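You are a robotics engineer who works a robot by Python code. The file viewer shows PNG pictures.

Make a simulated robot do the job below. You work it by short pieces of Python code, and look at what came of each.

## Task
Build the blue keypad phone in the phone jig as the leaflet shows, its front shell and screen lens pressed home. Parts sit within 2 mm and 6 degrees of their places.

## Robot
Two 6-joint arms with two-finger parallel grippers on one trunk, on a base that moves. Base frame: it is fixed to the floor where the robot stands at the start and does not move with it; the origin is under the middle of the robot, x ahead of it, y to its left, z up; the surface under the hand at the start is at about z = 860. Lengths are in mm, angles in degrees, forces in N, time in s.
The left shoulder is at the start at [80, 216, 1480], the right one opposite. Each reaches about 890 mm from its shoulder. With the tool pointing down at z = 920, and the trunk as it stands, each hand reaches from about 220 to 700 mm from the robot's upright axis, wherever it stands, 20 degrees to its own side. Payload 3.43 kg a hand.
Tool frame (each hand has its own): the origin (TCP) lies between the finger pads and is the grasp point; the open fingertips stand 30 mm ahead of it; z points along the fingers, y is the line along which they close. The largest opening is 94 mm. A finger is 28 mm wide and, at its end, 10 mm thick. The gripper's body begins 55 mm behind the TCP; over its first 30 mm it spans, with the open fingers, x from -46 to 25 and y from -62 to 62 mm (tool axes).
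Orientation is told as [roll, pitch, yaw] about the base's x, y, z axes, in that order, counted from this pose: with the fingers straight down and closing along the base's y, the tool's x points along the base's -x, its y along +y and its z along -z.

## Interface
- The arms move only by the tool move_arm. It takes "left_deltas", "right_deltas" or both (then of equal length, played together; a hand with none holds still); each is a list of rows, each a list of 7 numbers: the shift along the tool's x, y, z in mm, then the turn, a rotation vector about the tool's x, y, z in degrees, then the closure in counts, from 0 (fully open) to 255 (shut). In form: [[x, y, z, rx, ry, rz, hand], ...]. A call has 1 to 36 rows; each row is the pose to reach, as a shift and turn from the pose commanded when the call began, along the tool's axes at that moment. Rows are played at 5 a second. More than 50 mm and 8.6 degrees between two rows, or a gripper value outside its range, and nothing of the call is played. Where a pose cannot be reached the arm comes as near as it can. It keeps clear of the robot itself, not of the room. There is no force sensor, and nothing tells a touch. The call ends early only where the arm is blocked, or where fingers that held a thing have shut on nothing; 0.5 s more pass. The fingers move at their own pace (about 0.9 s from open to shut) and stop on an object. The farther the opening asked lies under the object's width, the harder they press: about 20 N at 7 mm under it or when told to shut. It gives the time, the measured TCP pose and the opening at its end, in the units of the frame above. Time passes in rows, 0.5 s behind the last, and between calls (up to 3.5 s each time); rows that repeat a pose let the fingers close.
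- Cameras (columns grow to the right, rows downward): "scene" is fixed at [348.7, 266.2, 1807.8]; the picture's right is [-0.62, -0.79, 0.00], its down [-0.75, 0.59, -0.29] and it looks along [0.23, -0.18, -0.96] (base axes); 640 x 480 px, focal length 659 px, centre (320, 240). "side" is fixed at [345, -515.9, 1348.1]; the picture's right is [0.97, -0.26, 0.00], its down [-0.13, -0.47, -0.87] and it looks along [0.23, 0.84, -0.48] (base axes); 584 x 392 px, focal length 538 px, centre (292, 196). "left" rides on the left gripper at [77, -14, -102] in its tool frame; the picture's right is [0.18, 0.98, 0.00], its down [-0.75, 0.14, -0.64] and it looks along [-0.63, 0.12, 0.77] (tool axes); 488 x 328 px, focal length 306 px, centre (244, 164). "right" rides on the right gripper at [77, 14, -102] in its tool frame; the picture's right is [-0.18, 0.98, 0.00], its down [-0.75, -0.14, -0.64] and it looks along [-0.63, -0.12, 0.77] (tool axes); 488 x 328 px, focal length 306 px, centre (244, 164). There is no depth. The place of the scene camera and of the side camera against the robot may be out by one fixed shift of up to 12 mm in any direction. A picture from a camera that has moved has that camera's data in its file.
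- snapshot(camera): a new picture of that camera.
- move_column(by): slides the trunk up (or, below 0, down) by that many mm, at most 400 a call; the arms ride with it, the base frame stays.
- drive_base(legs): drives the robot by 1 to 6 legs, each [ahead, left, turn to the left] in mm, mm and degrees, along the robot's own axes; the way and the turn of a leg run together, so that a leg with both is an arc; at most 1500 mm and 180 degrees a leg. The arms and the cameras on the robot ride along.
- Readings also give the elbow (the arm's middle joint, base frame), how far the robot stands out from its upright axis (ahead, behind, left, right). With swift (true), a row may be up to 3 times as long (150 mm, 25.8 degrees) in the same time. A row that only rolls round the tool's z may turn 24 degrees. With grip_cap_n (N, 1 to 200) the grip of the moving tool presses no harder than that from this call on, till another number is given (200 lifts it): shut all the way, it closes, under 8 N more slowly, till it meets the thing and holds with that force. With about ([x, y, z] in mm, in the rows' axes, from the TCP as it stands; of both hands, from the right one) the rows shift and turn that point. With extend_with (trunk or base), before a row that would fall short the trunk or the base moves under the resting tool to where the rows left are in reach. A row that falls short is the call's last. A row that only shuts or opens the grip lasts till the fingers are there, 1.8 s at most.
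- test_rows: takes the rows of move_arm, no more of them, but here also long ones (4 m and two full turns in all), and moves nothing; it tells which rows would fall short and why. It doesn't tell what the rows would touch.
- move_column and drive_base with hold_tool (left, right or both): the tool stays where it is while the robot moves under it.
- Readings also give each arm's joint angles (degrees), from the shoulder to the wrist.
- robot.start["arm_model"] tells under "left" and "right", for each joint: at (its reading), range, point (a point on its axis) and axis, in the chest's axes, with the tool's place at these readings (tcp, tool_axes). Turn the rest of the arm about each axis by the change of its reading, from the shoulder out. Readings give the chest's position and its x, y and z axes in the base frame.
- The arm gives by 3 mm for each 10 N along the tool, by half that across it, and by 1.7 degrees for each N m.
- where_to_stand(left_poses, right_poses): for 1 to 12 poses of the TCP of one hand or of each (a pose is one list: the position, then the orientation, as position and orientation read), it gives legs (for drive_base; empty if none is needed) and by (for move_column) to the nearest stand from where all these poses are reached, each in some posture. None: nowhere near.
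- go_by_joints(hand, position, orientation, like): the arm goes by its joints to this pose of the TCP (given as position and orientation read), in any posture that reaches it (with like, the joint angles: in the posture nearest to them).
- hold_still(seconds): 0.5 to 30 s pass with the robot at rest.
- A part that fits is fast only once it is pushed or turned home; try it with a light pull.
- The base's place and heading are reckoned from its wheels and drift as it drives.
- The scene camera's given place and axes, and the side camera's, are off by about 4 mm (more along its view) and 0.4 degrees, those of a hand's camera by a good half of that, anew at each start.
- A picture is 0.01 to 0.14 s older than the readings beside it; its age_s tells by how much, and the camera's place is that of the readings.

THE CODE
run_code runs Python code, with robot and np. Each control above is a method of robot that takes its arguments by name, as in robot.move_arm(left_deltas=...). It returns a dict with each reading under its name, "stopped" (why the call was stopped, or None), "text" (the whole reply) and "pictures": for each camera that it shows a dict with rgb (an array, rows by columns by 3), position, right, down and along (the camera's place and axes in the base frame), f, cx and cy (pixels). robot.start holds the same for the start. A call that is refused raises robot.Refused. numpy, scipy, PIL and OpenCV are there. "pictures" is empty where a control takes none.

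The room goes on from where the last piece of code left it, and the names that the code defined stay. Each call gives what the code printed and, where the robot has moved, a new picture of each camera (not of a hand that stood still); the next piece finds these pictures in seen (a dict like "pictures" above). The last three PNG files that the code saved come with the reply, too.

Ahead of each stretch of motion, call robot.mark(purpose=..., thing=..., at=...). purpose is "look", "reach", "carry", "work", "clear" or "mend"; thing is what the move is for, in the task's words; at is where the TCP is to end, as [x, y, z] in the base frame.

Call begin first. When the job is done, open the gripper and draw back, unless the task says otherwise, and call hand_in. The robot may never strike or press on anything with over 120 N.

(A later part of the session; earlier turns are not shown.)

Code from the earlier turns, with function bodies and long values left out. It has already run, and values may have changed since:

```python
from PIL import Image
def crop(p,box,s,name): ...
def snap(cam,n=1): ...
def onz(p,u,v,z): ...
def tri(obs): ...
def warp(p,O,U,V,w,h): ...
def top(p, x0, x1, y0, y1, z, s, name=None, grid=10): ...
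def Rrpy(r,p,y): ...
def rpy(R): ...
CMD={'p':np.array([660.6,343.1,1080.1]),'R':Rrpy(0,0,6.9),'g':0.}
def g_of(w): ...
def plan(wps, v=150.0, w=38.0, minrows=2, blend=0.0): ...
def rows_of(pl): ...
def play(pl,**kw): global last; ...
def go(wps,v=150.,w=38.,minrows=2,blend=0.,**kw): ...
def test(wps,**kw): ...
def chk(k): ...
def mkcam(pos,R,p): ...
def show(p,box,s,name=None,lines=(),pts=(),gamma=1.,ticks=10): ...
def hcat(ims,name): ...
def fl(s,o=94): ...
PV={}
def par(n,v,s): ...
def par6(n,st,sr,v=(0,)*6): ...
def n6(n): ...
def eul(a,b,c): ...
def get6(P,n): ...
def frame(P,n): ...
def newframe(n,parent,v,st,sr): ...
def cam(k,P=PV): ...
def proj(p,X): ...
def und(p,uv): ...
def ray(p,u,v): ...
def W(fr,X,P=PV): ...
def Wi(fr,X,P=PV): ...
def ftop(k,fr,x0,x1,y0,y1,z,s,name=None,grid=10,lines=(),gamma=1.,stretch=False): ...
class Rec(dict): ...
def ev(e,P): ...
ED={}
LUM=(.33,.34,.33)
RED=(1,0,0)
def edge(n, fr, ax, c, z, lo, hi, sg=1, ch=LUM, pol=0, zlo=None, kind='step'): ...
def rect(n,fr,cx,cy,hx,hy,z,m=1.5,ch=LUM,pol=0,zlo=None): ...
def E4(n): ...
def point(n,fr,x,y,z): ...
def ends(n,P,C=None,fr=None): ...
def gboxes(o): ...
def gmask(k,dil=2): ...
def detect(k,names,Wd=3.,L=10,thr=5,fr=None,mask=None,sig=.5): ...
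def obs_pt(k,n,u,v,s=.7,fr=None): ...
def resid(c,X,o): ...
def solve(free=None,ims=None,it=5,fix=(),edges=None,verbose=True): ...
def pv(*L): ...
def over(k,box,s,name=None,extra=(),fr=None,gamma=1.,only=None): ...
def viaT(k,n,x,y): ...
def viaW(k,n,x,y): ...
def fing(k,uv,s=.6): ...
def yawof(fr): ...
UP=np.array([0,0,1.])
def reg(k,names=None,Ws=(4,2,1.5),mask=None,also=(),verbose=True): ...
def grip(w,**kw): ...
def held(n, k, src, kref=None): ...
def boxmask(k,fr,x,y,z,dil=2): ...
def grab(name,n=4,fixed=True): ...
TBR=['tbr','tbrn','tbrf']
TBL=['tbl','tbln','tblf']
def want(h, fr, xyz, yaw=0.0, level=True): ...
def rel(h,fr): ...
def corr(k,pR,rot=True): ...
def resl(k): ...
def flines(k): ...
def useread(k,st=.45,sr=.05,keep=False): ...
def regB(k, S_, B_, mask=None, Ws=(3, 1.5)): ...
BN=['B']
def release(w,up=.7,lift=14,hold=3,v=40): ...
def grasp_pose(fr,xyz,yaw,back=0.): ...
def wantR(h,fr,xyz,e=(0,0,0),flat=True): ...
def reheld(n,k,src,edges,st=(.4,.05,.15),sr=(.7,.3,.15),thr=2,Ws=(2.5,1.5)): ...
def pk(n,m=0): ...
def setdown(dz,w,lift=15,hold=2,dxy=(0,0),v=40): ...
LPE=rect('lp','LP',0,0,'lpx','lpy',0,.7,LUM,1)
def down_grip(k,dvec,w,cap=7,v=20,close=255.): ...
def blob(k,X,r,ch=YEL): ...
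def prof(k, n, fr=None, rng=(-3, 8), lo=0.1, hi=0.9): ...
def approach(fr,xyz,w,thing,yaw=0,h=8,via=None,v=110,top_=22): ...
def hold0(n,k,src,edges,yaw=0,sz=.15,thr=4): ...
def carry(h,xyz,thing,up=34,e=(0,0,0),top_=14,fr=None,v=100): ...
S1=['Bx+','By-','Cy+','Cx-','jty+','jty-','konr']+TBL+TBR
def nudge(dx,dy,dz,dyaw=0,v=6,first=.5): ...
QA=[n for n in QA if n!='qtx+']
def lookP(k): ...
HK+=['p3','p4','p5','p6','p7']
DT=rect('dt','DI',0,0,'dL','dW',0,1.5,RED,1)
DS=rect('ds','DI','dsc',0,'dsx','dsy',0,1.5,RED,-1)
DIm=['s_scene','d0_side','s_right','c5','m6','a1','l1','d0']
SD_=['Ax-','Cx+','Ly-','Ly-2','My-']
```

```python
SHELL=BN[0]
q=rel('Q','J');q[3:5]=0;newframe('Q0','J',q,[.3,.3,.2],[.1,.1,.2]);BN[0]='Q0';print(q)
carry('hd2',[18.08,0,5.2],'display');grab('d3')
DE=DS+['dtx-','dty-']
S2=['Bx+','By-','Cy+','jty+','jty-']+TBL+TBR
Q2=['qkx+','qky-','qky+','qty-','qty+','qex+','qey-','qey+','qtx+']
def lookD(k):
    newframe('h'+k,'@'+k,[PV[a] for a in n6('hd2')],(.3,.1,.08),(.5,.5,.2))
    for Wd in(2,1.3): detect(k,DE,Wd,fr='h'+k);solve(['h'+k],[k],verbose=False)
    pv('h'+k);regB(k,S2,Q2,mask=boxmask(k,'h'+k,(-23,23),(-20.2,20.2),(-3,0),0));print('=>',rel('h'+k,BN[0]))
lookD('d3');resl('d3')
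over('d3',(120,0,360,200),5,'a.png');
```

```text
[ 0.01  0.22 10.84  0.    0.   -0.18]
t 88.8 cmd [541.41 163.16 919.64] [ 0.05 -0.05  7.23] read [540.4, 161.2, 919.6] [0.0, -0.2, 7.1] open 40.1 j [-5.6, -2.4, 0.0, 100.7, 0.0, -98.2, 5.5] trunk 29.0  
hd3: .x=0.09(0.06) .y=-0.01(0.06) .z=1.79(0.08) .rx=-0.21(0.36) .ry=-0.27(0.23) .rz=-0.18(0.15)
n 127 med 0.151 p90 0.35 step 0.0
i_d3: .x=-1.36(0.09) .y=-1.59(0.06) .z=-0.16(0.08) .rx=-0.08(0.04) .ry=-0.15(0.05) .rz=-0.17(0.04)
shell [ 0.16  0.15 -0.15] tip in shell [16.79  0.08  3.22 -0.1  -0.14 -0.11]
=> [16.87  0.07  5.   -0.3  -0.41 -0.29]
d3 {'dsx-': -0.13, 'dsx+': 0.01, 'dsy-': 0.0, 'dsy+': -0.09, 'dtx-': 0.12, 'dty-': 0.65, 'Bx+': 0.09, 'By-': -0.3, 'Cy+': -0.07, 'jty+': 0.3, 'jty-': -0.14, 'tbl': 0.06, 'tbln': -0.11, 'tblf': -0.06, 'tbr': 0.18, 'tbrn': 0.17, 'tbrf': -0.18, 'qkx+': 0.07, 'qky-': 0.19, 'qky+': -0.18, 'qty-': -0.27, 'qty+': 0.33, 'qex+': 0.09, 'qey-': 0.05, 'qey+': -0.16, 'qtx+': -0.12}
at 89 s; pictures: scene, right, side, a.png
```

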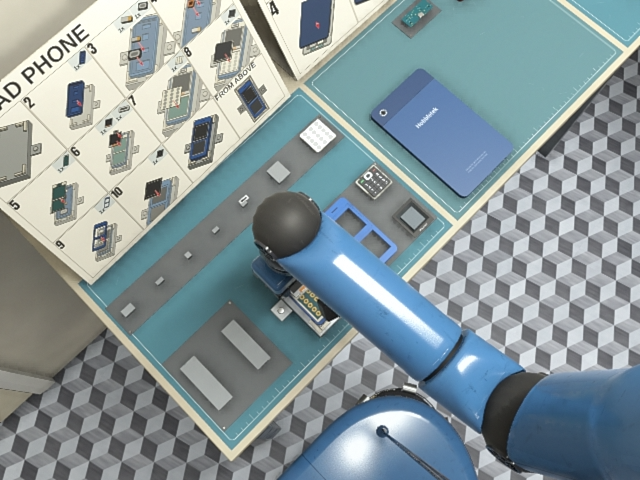

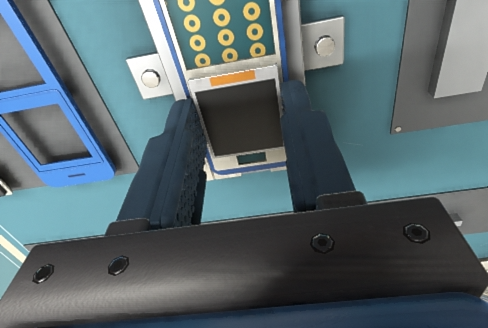

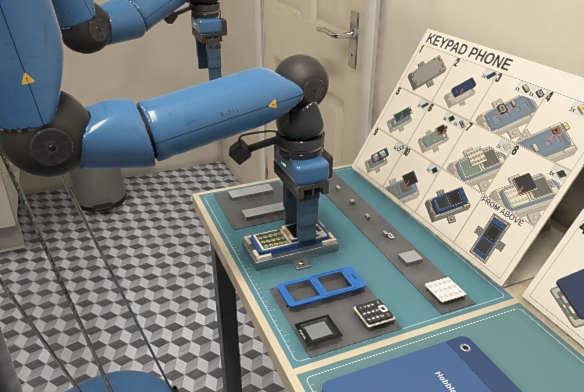

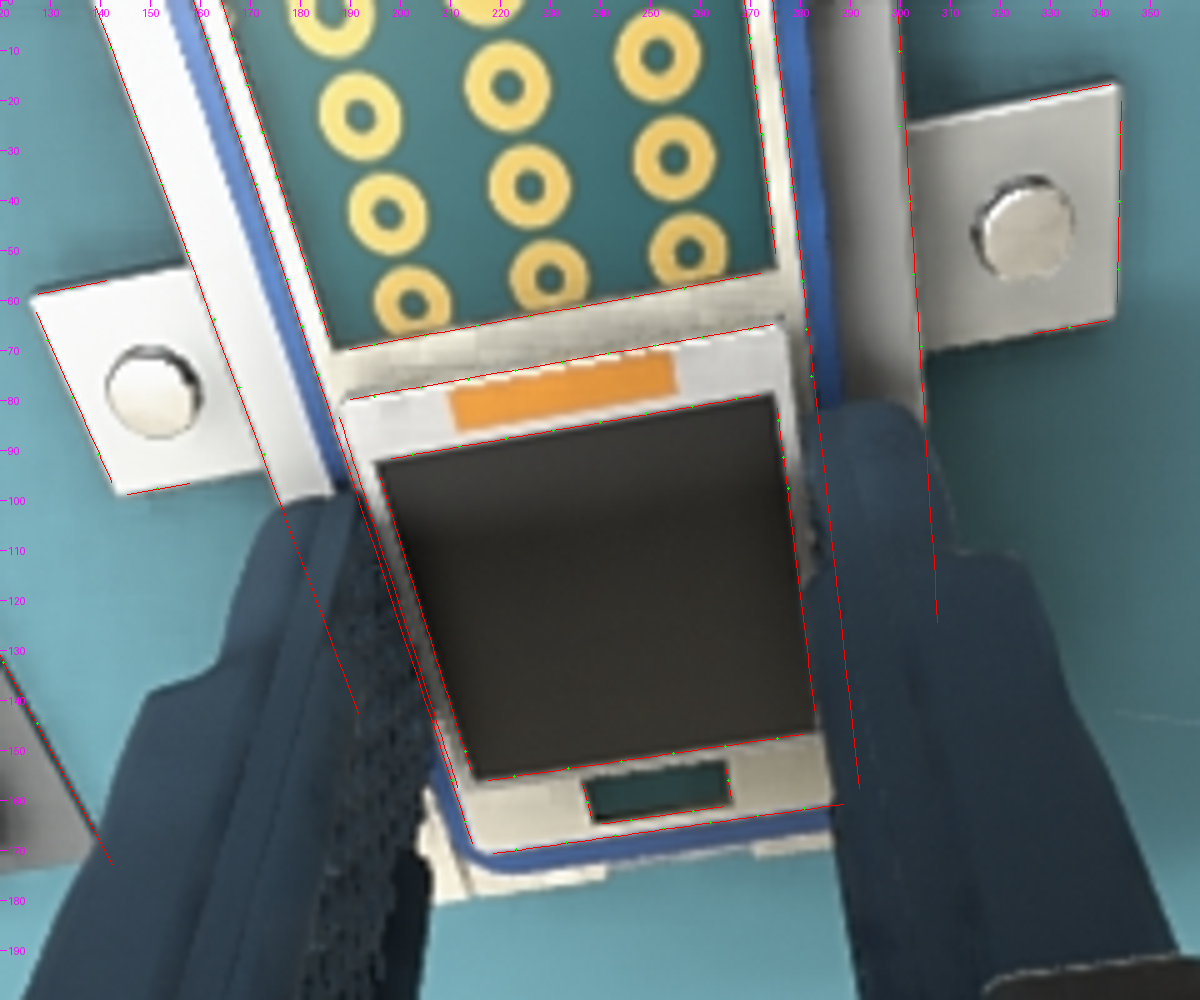

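```python
DE=DS+['dtx-']
nudge(.25,0,-1.9,.1);lookD('d4')
```

```text
t 90.1 cmd [541.66 163.19 917.74] [ 0.05 -0.05  7.33] read [541.4, 160.2, 919.7] [0.0, 0.0, 7.5] open 40.1 j [-5.5, -2.2, 0.0, 100.3, 0.0, -97.9, 4.9] trunk 29.0  
Traceback (most recent call last):
  File "code64", line 3, in <module>
    nudge(.25,0,-1.9,.1);lookD('d4')
                         ~~~~~^^^^^^
  File "code63", line 10, in lookD
    for Wd in(2,1.3): detect(k,DE,Wd,fr='h'+k);solve(['h'+k],[k],verbose=False)
                      ~~~~~~^^^^^^^^^^^^^^^^^^
  File "code10", line 49, in detect
    c=cam(k);img=IM[k]['rgb'].astype(np.float32);m=gmask(k,1)
  File "code9", line 21, in cam
    p=IM[k]
      ~~^^^
KeyError: 'd4'
at 90 s; pictures: scene, side
```

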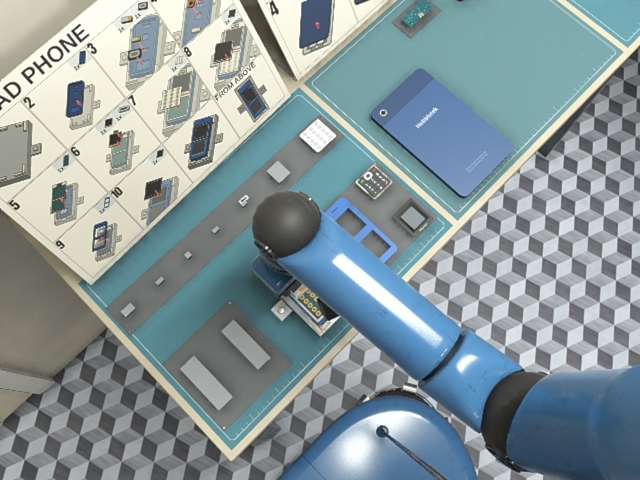

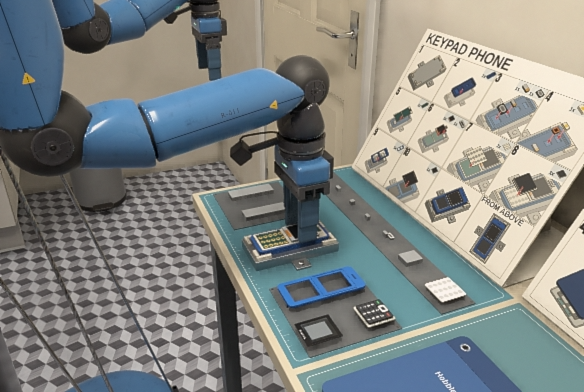

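```python
grab('d4');lookD('d4')
```

```text
hd4: .x=-0.04(0.07) .y=0.01(0.06) .z=1.79(0.08) .rx=0.04(0.38) .ry=-0.63(0.25) .rz=-0.16(0.16)
n 126 med 0.208 p90 0.44 step 0.001
i_d4: .x=-0.39(0.09) .y=-1.82(0.06) .z=0.43(0.08) .rx=-0.08(0.04) .ry=0.02(0.05) .rz=0.18(0.04)
shell [ 0.19  0.14 -0.18] tip in shell [17.85 -0.24  1.9  -0.08  0.03  0.36]
=> [17.81 -0.23  3.69 -0.04 -0.61  0.2 ]
at 90 s; pictures: none, as the robot has not moved
```

```python
nudge(.08,.1,-1.8,0);grab('d5');lookD('d5')
```

```text
t 91.1 cmd [541.73 163.3  915.94] [ 0.05 -0.05  7.33] read [541.8, 161.8, 916.3] [0.0, 0.0, 7.5] open 40.1 j [-5.5, -2.2, 0.0, 99.9, 0.0, -97.6, 4.9] trunk 29.0  
hd5: .x=0.09(0.06) .y=0.01(0.06) .z=1.78(0.08) .rx=-0.10(0.37) .ry=-0.24(0.23) .rz=-0.12(0.15)
n 130 med 0.173 p90 0.31 step 0.0
i_d5: .x=-0.21(0.09) .y=-1.73(0.06) .z=0.34(0.07) .rx=-0.09(0.04) .ry=0.02(0.05) .rz=0.17(0.04)
shell [ 0.18  0.15 -0.19] tip in shell [18.13 -0.08  0.01 -0.09  0.03  0.37]
=> [18.22 -0.07  1.79 -0.18 -0.21  0.24]
at 91 s; pictures: scene, side
```

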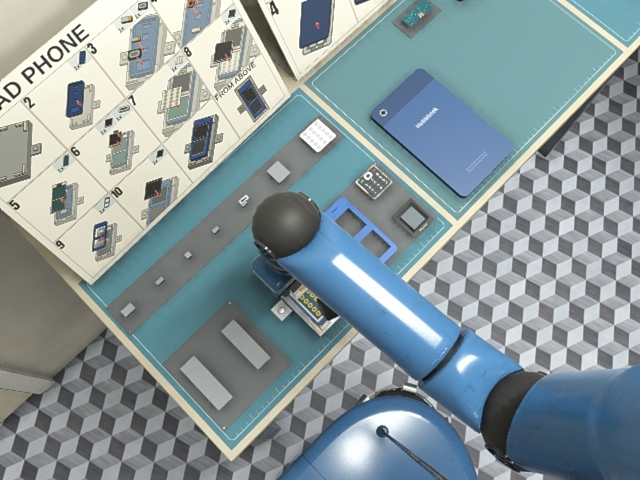

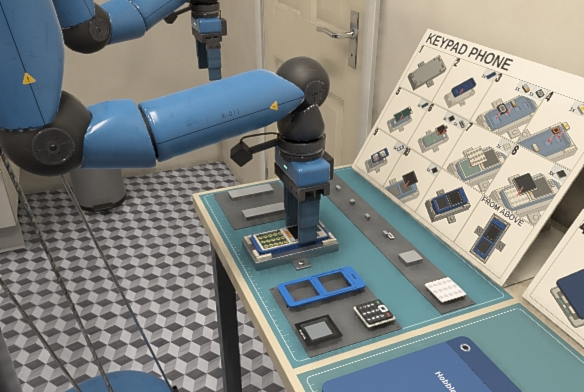

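```python
robot.mark(purpose='clear',thing='display',at=(CMD['p']+15*UP).tolist())
release(47,up=.2,lift=15,hold=2);grab('d6');HK+=['d3','d4','d5','d6']
regB('d6',S2,['qkx+','qky-','qky+','qex+','qey-','qey+','qtx+'])
newframe('Dp',BN[0],[18.1,0,1.3,0,0,0],[.5,.5,1],[2,2,.5])
for Wd in(2,1.3): detect('d6',DS,Wd,fr='Dp');solve(['Dp'],['d6'])
pv('Dp')
newframe('EP','T',[151.8,-25.5,9.1,0,0,0],[1,2,.2],[1e-3,1e-3,.2]);par('epx',3,.5);par('epy',5,.5)
EPE=rect('ep','EP',0,0,'epx','epy',0,.7,LUM,1)
newframe('EA','T',[158.3,-30.3,4.8,0,0,-3],[2,2,2],[.3,.3,3]);par('ex',3.5,.2);par('ey',8,.2);par('esx',1.3,.5);par('esy',5.5,.7)
ET=rect('et','EA',0,0,'ex','ey',0,1.5,LUM,1);ES=rect('es','EA',0,0,'esx','esy',0,1,LUM,-1)
for Wd in(2.5,1.3):
    for k in['d1','d2']: detect(k,['etx+','ety-','ety+','esx+'],Wd,L=7);detect(k,['epx-','epy-','epy+'],Wd)
    for k in['l1','l2']: detect(k,['etx+','ety-','ety+','esx+'],Wd,L=7);detect(k,['epx-','epy+'],Wd)
    detect('d0_side',['etx+','ety-'],Wd);detect('s_scene',['etx+','ety-','ety+'],Wd)
    solve(['EA','EP','ex','ey','es*','ep*'],['d1','d2','l1','l2','d0_side','s_scene'])
pv('EA','EP','ex','ey','es*','ep*')
hcat([over('d6',(160,30,310,170),5),over('d2',(350,65,415,115),13,extra=ET+EPE)],'a.png')
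def loop(fr,hx,hy,z=0,cx=0): return W(fr,[[cx+a*hx,b*hy,z] for a,b in[(-1,-1),(1,-1),(1,1),(-1,1),(-1,-1)]])
hcat([ftop(k,'T',140,170,-45,-12,PV['EA.z'],12,grid=5,lines=[loop('EA',3.5,8),loop('EP',PV['epx'],PV['epy'])]) for k in['s_scene','d1','l1','d0']],'b.png')
```

```text
t 92.8 cmd [541.73 163.3  931.14] [ 0.05 -0.05  7.33] read [540.7, 162.1, 932.0] [0.0, 0.0, 7.5] open 47.4 j [-5.6, -2.1, 0.0, 102.4, 0.0, -100.2, 5.0] trunk 29.0  
n 77 med 0.178 p90 0.35 step 0.001
i_d6: .x=-0.04(0.10) .y=-1.14(0.07) .z=-0.08(0.09) .rx=-0.08(0.04) .ry=0.02(0.05) .rz=0.16(0.04)
shell [-0.07  0.39 -0.03] tip in shell [18.63  0.2  14.8  -0.07  0.03  0.2 ]
n 102 med 0.123 p90 0.32 step 0.0
n 102 med 0.123 p90 0.32 step 0.0
Dp: .x=17.76(0.20) .y=0.27(0.07) .z=1.27(0.39) .rx=-0.06(0.75) .ry=0.03(0.42) .rz=0.09(0.26)
n 791 med 0.108 p90 0.37 step 0.001
n 790 med 0.107 p90 0.37 step 0.0
EA: .x=158.10(0.21) .y=-30.64(0.07) .z=4.33(0.13) .rx=-0.10(0.29) .ry=-0.01(0.30) .rz=-2.50(0.79)
EP: .x=152.02(0.45) .y=-25.73(0.07) .z=9.21(0.12) .rx=0.00 .ry=0.00 .rz=0.00(0.20)
ex: ex=3.49(0.19)
ey: ey=7.97(0.07)
es*: esx=1.38(0.20) esy=5.50
ep*: epx=2.94(0.45) epy=4.93(0.07)
at 93 s; pictures: scene, right, side, a.png, b.png
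```

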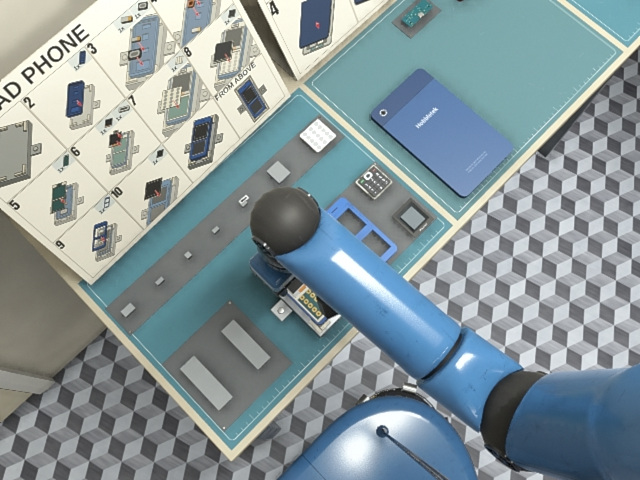

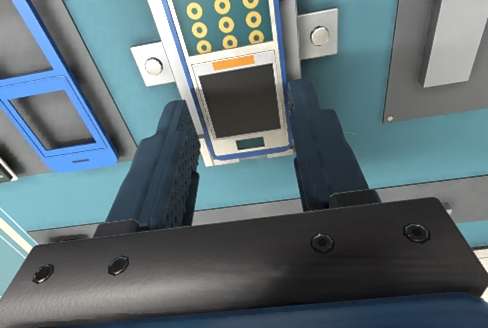

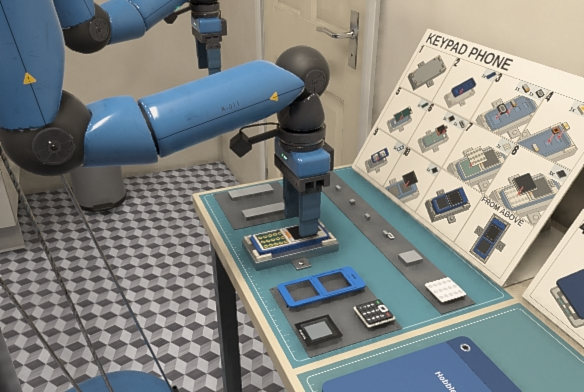

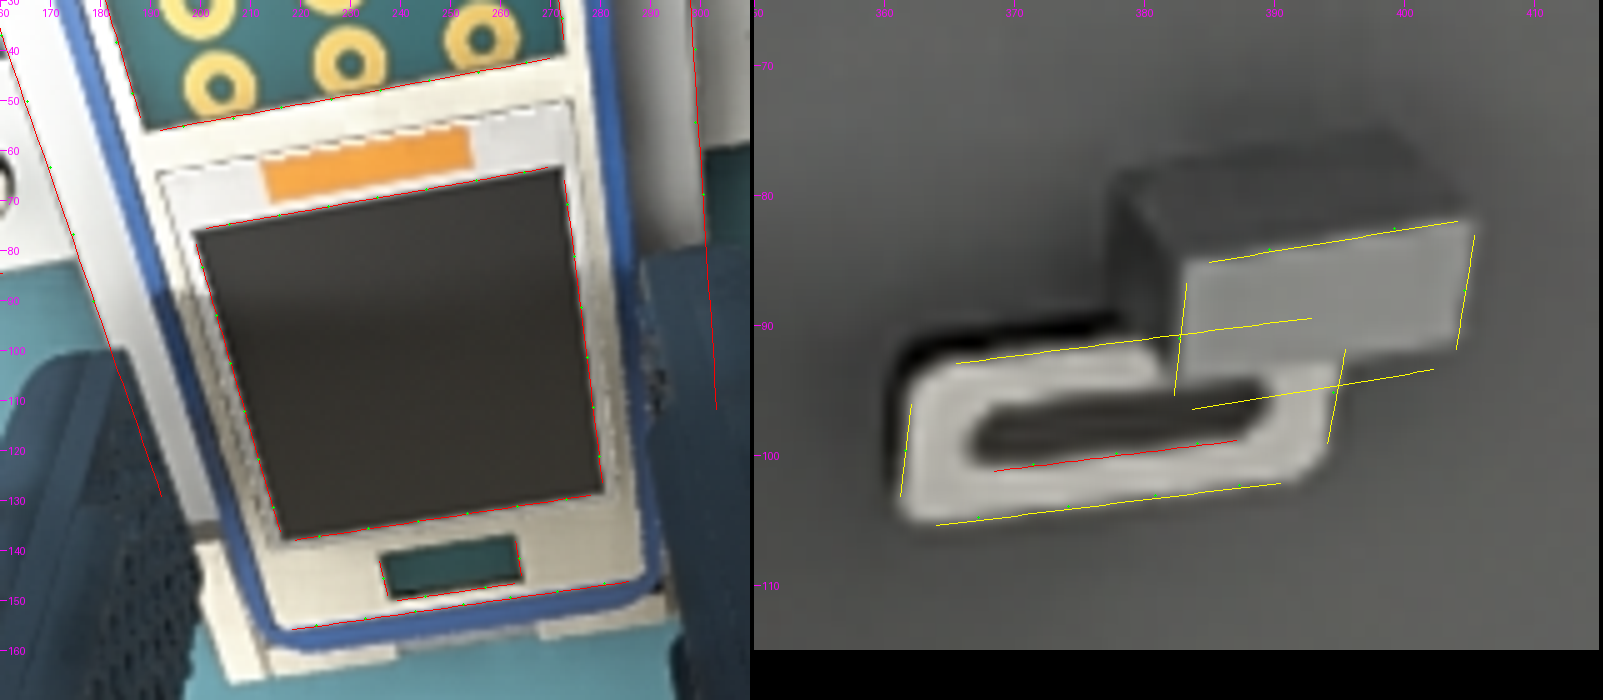

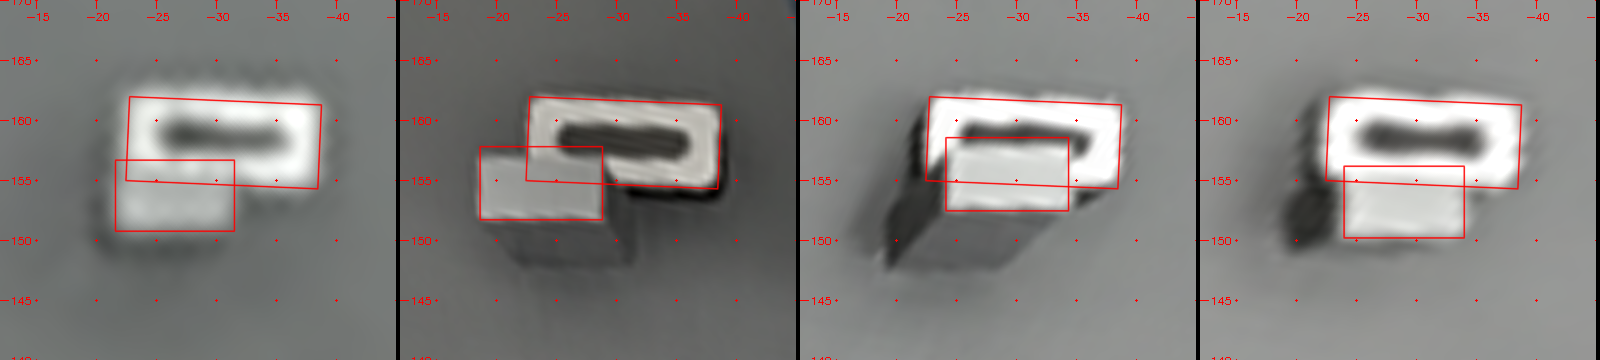

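```python
detect('d2',['epx+'],2.5);ED['epx+'].update(lo=2.5,hi=4.5);detect('d2',['epx+'],2.5);detect('d1',['epx+'],2.5);solve(['EP','ep*'],['d1','d2','l1','l2']);pv('EP','ep*')
OFF=np.array([-.35,-1.5,0.15])
approach('EA',[11,0,-1.7],26,'earpiece',h=10,top_=22);grab('e1')
EE=['etx+','ety-','ety+','esx+']
reg('e1',['Ax-','Ax+']+EE+['epx-','epy-','epy+'],also=['EA'],verbose=False);HK.append('e1')
solve(['EA','EP','i_e1'],['d1','d2','l1','l2','d0_side','s_scene','e1']);resl('e1');pv('EA','i_e1');print(rel('EA','@e1'),rel('EP','@e1'))
over('e1',(170,50,310,150),8,'a.png',gamma=.7,extra=ET+EPE);
```

```text
n 358 med 0.108 p90 0.41 step 0.0
EP: .x=151.58(0.10) .y=-25.73(0.07) .z=9.21(0.12) .rx=0.00 .ry=0.00 .rz=0.01(0.20)
ep*: epx=2.51(0.07) epy=4.93(0.07)
t 95.5 cmd [699.02 149.02 902.76] [0.   0.   4.77] read [698.8, 146.7, 901.9] [0.3, 0.0, 4.9] open 26.0 j [0.1, 23.9, 0.0, 62.8, 0.2, -86.7, 2.0] trunk 29.0  
n 833 med 0.108 p90 0.36 step 0.0
e1 {'Ax-': -0.01, 'Ax+': -0.12, 'etx+': 0.07, 'ety-': -0.28, 'ety+': 0.07, 'esx+': 0.09, 'epx-': 0.13, 'epy-': 0.33, 'epy+': -0.07}
EA: .x=158.13(0.09) .y=-30.62(0.06) .z=4.30(0.12) .rx=-0.10(0.29) .ry=-0.00(0.30) .rz=-2.52(0.74)
i_e1: .x=0.16(0.09) .y=-1.55(0.10) .z=0.13(0.19) .rx=0.32(0.05) .ry=0.02(0.05) .rz=0.08(0.04)
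[-11.49  -0.09  -8.32  -0.37  -0.05  -0.09] [-18.23   4.52  -3.43  -0.28  -0.03   2.43]
at 95 s; pictures: scene, right, side, a.png
```

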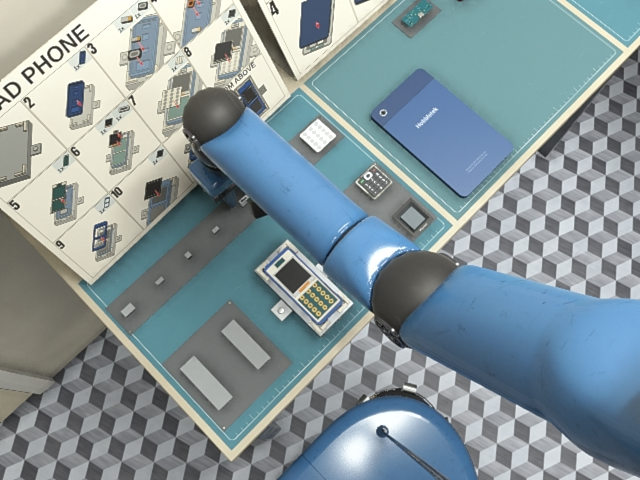

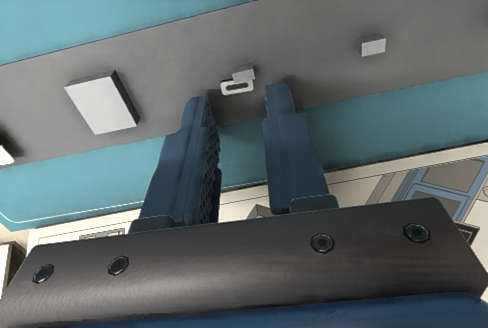

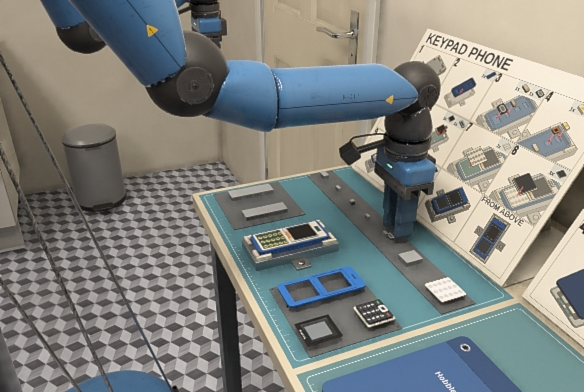

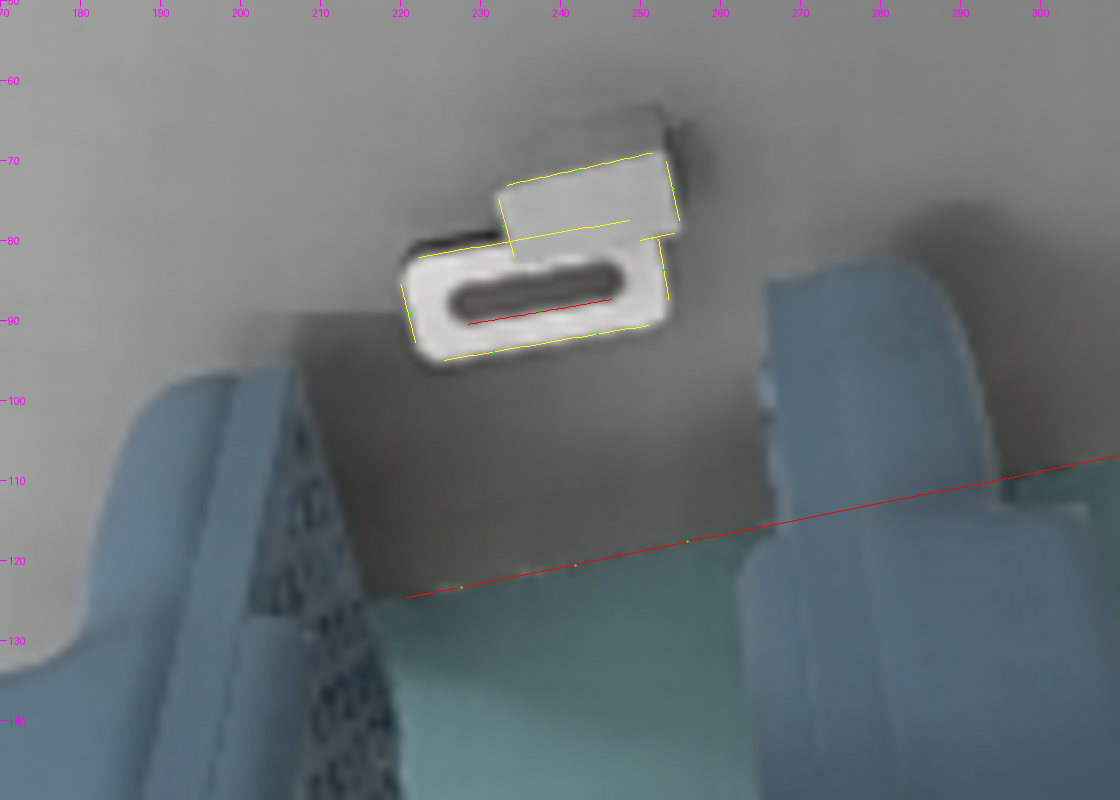

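```python
detect('e1',ES,1.5,L=7);solve(['es*','EA'],['e1','d1','d2','l1','l2','d0_side','s_scene'])
down_grip('e1',[0,0,-10.0],23);grab('e2');HK.append('e2')
reg('e2',['Ax-','Ax+','epx-','epy-']+LPE);print(rel('EA','@e2'))
hold0('he2','e2','EA',ES+['etx+'],sz=.08,thr=2)
over('e2',(190,60,290,140),8,'a.png',gamma=.7);
```

```text
n 838 med 0.108 p90 0.36 step 0.0
t 98.0 cmd [699.01 149.08 892.76] [0.   0.   4.77] read [699.0, 147.7, 892.7] [0.3, 0.1, 4.9] open 15.6 j [0.1, 24.3, 0.0, 60.4, 0.2, -84.7, 2.0] trunk 29.0  
n 42 med 0.082 p90 0.25 step 0.0
i_e2: .x=-0.01(0.07) .y=-1.76(0.09) .z=0.08(0.17) .rx=0.31(0.05) .ry=0.12(0.05) .rz=0.06(0.04)
[-11.19   0.11   1.69  -0.37  -0.11  -0.15]
he2: .x=-10.45(0.08) .y=0.00(0.30) .z=1.69(0.08) .rx=-0.30(0.95) .ry=-0.23(0.96) .rz=-0.03(0.48)
e2 {'Ax-': 0.08, 'Ax+': -0.02, 'epx-': 0.31, 'epy-': 0.33, 'lpx-': -0.06, 'lpx+': -0.22, 'lpy-': -0.36, 'lpy+': -0.02, 'esx-': -0.08, 'esx+': 0.06, 'etx+': 0.03}
at 98 s; pictures: scene, right, side, a.png
```

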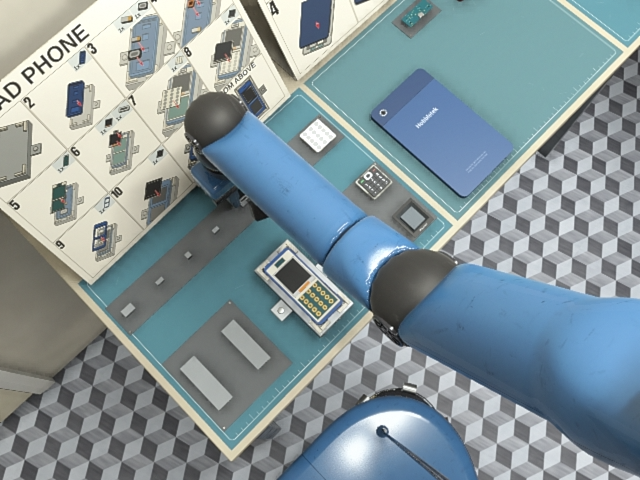

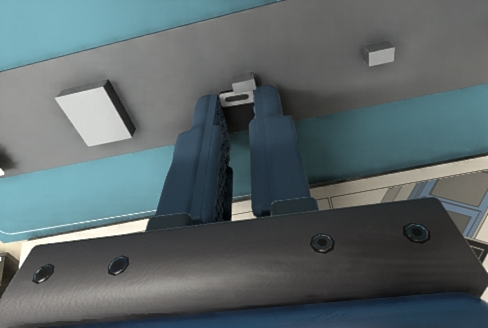

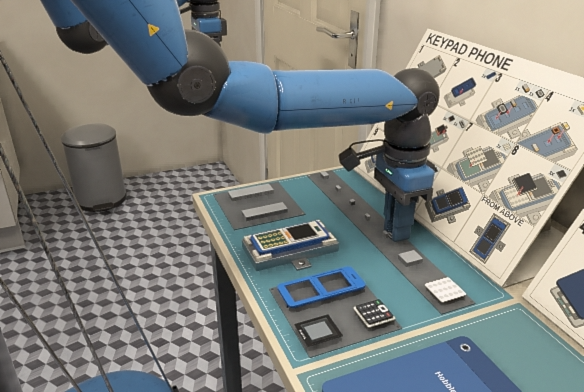

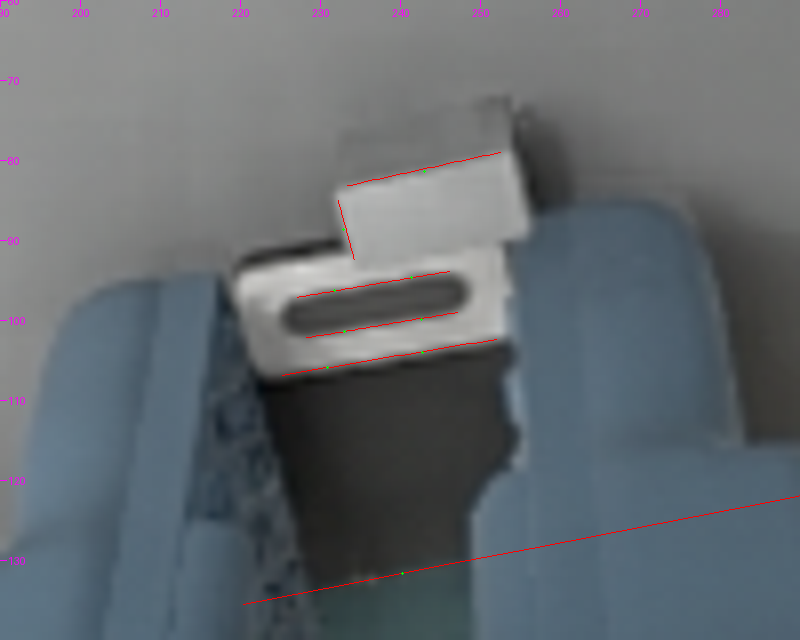

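```python
OFFJ=np.array([-.4,-1.55,0.05])
PV['he2.rz']=0
p_,R_=wantR('he2',BN[0],[47.27,0,5.0])
robot.mark(purpose='carry',thing='earpiece',at=(p_-3*UP).tolist())
go([(CMD['p']+[3,0,8],None,None),(CMD['p']+[3,0,40],None,None),(p_-OFFJ+12*UP,R_,None),(p_-OFFJ,R_,None)],v=100,blend=7)
S3=['Ax-','Bx+','By-','Cy+','jty+','jty-']+TBL+TBR
Q3=['qty-','qty+','qtx+','qex-']
# the seated display serves as a landmark on the board
for n,v in zip(['Dx','Dy','Dz'],[PV['Dp.x'],PV['Dp.y'],PV['Dp.z']]): par(n,v,.2)
DQ=rect('dq','Q','Dx+dsc','Dy','dsx','dsy','Dz',1.5,RED,-1)
def lookE(k):
    grab(k);newframe('h'+k,'@'+k,[PV[a] for a in n6('he2')],(.3,.05,.05),(.5,.5,.5))
    for Wd in(2,1.3): detect(k,ES,Wd,fr='h'+k,L=7);solve(['h'+k],[k],verbose=False)
    pv('h'+k);regB(k,S3,Q3+DQ,mask=boxmask(k,'h'+k,(-3.5,3.5),(-8,8),(-3,0),0));print('=>',rel('h'+k,BN[0]))
lookE('e3');resl('e3')
over('e3',(120,0,360,160),5,'a.png',extra=[loop(BN[0],3.8,8.3,0,47.27)]);
```

```text
t 100.7 cmd [580.89 168.44 919.56] [ 0.05 -0.05  7.29] read [580.3, 167.3, 920.1] [0.0, 0.0, 7.2] open 15.6 j [-5.1, 4.0, 0.0, 93.5, 0.0, -97.5, 4.7] trunk 29.0  
he3: .x=-10.44(0.07) .y=0.00(0.05) .z=1.69(0.05) .rx=-0.30(0.49) .ry=-0.26(0.50) .rz=-0.01(0.47)
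n 101 med 0.089 p90 0.32 step 0.002
i_e3: .x=-0.55(0.11) .y=-1.34(0.06) .z=0.19(0.08) .rx=-0.08(0.04) .ry=0.05(0.04) .rz=-0.08(0.03)
shell [-0.01  0.35 -0.  ] tip in shell [57.52  0.21  3.45 -0.08  0.06 -0.1 ]
=> [47.08  0.23  5.15 -0.38 -0.2  -0.11]
e3 {'esx-': -0.07, 'esx+': 0.08, 'Ax-': -0.01, 'Bx+': 0.12, 'By-': -0.09, 'Cy+': -0.07, 'jty+': 0.01, 'jty-': 0.03, 'tbr': 0.31, 'tbrf': -0.59, 'qty-': -0.33, 'qty+': 0.17, 'dqx+': 0.01, 'dqy-': 0.06, 'dqy+': 0.03}
at 101 s; pictures: scene, right, side, a.png
```

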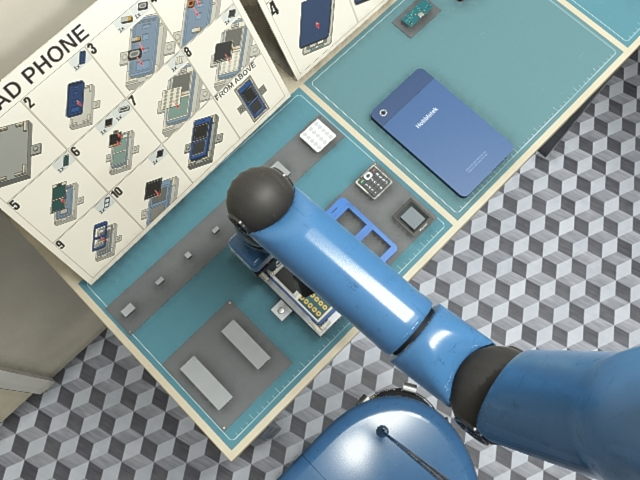

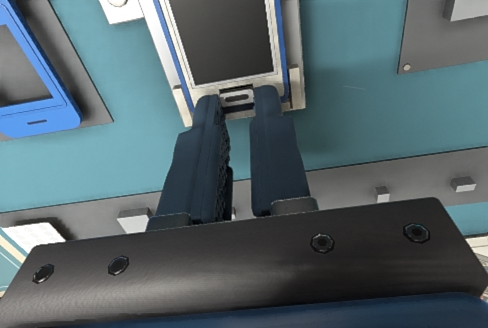

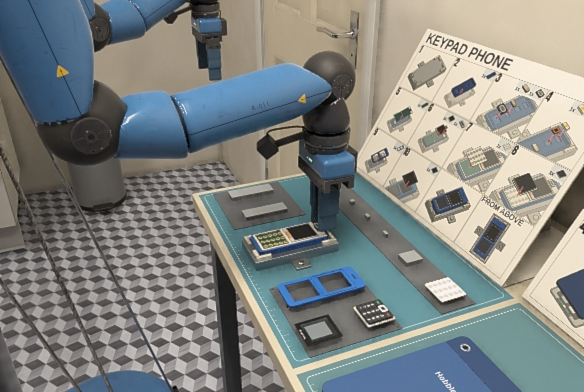

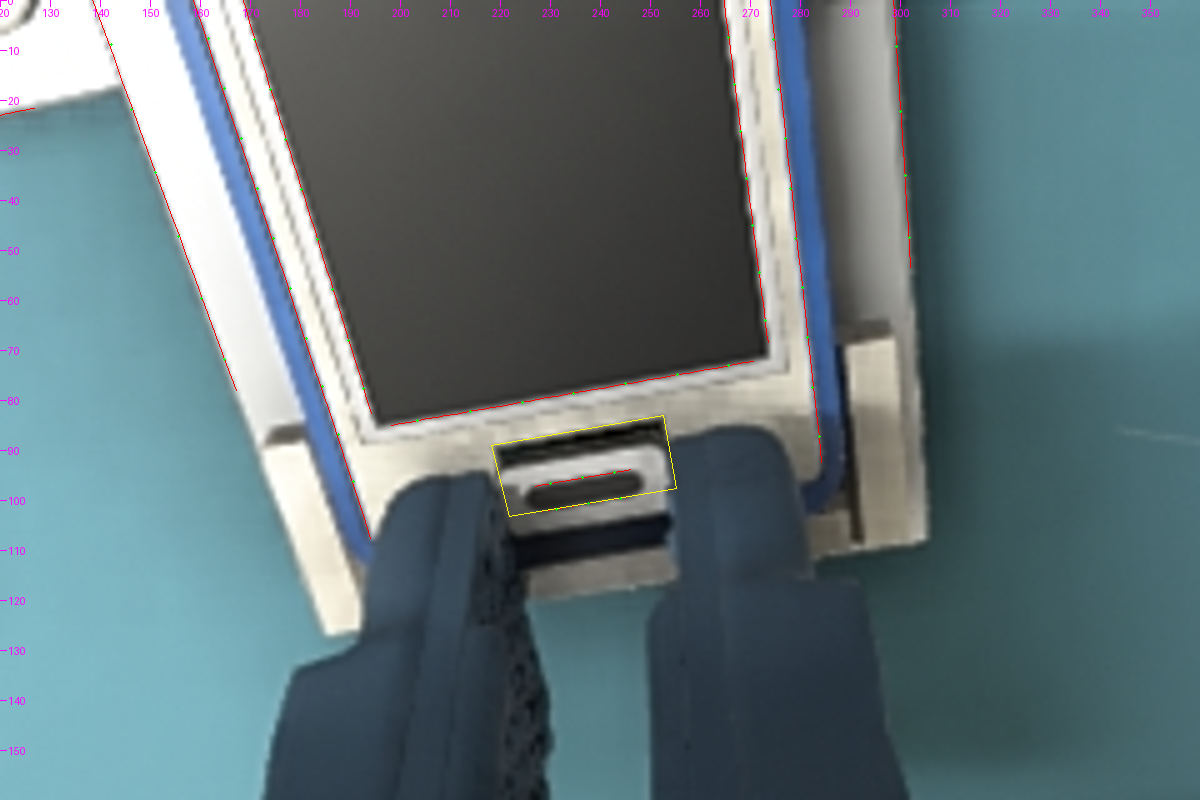

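```python
nudge(.05,-.1,-2.5,0);lookE('e4')
```

```text
t 102.1 cmd [580.95 168.35 917.06] [ 0.05 -0.05  7.29] read [580.1, 166.5, 917.7] [0.0, -0.1, 7.2] open 15.6 j [-5.0, 4.1, 0.0, 93.0, 0.0, -97.0, 4.7] trunk 29.0  
he4: .x=-10.44(0.07) .y=0.00(0.05) .z=1.69(0.05) .rx=-0.30(0.49) .ry=-0.26(0.50) .rz=-0.01(0.47)
n 102 med 0.08 p90 0.3 step 0.004
i_e4: .x=-0.12(0.11) .y=-1.31(0.06) .z=0.36(0.08) .rx=-0.06(0.04) .ry=-0.04(0.04) .rz=-0.09(0.04)
shell [-0.06  0.35 -0.  ] tip in shell [58.1   0.09  1.12 -0.07 -0.04 -0.11]
=> [47.65  0.11  2.8  -0.37 -0.3  -0.12]
at 102 s; pictures: scene, side
```

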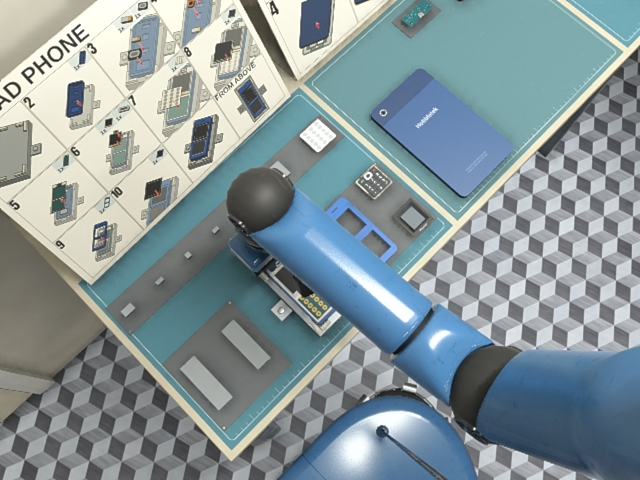

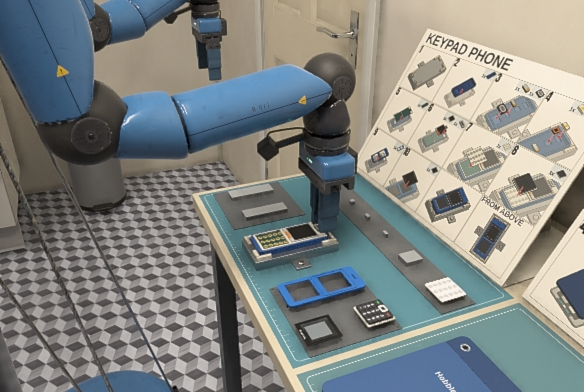

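```python
nudge(-.2,0,-1.0,0,first=.2);lookE('e5')
```

```text
t 102.6 cmd [580.75 168.33 916.06] [ 0.05 -0.05  7.29] read [581.6, 167.2, 916.5] [0.0, 0.0, 7.2] open 15.6 j [-5.0, 4.1, 0.0, 92.7, 0.0, -96.7, 4.7] trunk 29.0  
he5: .x=-10.44(0.07) .y=0.00(0.05) .z=1.69(0.05) .rx=-0.30(0.49) .ry=-0.26(0.50) .rz=-0.00(0.47)
n 105 med 0.1 p90 0.37 step 0.003
i_e5: .x=0.31(0.11) .y=-1.22(0.06) .z=-0.06(0.08) .rx=-0.07(0.04) .ry=0.04(0.04) .rz=-0.08(0.03)
shell [-0.08  0.37 -0.01] tip in shell [58.3   0.1  -0.31 -0.07  0.05 -0.1 ]
=> [47.86  0.12  1.39 -0.37 -0.22 -0.11]
at 103 s; pictures: scene, side
```

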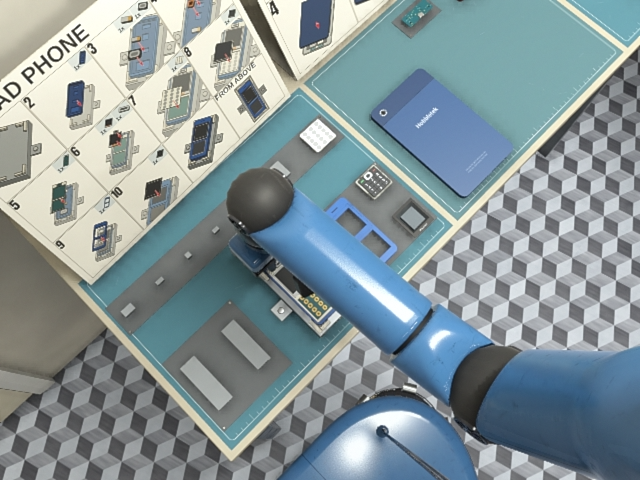

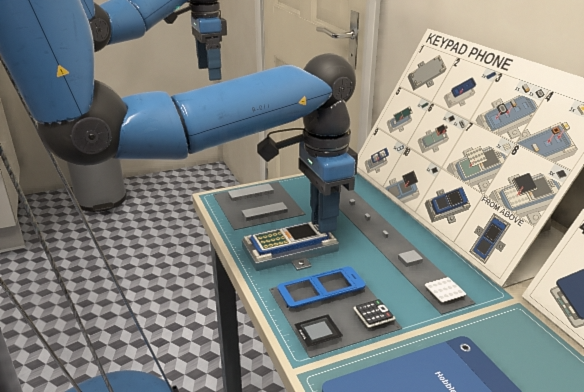

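```python
robot.mark(purpose='clear',thing='earpiece',at=(CMD['p']+15*UP).tolist())
release(22,up=.4,lift=15,hold=2);grab('e6');HK+=['e3','e4','e5','e6']
regB('e6',S3,['qty-','qty+','qtx+']+DQ)
newframe('Ep',BN[0],[47.4,0,1.3,0,0,0],[.5,.5,.7],[3,3,1])
for Wd in(2,1.3): detect('e6',ES,Wd,fr='Ep',L=6);detect('e6_side',['esx-','esx+'],Wd,fr='Ep');solve(['Ep'],['e6','e6_side'])
pv('Ep')
newframe('DO','T',[151.5,-182.3,10.3,0,0,0],[2,2,2],[.1,.1,1]);par('oL',20.2,1);par('oW',20.2,1)
OT=rect('ot','DO',0,0,'oL','oW',0,3,RED,1);OIm=['s_scene','d0_side','s_right','d1','d2']
for Wd in(2.5,1.2):
    for k in OIm: detect(k,OT,Wd,thr=10)
    solve(['DO','oL','oW'],OIm)
pv('DO','oL','oW');prof('d2','oty+',rng=(-1,4));prof('d1','oty+',rng=(-1,4),hi=.6)
hcat([over('e6',(180,50,300,130),7),show(cam('e6_side'),(285,210,345,260),11)],'a.png')
hcat([show(cam('d2'),(15,90,145,185),7),show(cam('e6'),(0,200,110,250),6)],'b.png')
```

```text
t 104.5 cmd [580.75 168.33 931.46] [ 0.05 -0.05  7.29] read [579.5, 166.0, 932.3] [0.0, 0.0, 7.2] open 21.6 j [-5.0, 4.1, 0.0, 95.6, 0.0, -99.6, 4.7] trunk 29.0  
n 94 med 0.106 p90 0.26 step 0.002
i_e6: .x=-0.37(0.11) .y=-1.48(0.07) .z=0.58(0.09) .rx=-0.07(0.04) .ry=0.04(0.05) .rz=-0.08(0.03)
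shell [-0.02  0.36 -0.  ] tip in shell [57.55 -0.05 15.74 -0.07  0.05 -0.1 ]
n 100 med 0.099 p90 0.25 step 0.0
n 100 med 0.099 p90 0.25 step 0.0
Ep: .x=47.07(0.27) .y=-0.00(0.50) .z=1.01(0.59) .rx=-0.16(2.40) .ry=-0.24(2.71) .rz=0.04(0.90)
n 754 med 0.114 p90 0.38 step 0.001
n 754 med 0.114 p90 0.38 step 0.001
DO: .x=151.75(0.10) .y=-182.88(0.11) .z=10.12(0.15) .rx=0.03(0.10) .ry=-0.01(0.10) .rz=0.18(0.20)
oL: oL=20.49(0.06)
oW: oW=20.54(0.05)
d2 oty+ -1:237,235,232 -0.5:188,186,181 0:117,114,109 0.5:59,57,51 1:32,30,25 1.5:31,29,24 2:36,35,30 2.5:38,36,32 3:37,35,31 3.5:36,34,31 4:36,35,31
d1 oty+ -1:253,253,250 -0.5:221,220,215 0:158,156,150 0.5:91,89,82 1:48,45,39 1.5:33,31,25 2:36,34,29 2.5:41,39,34 3:41,40,36 3.5:41,39,36 4:40,39,36
at 105 s; pictures: scene, right, side, a.png, b.png
```

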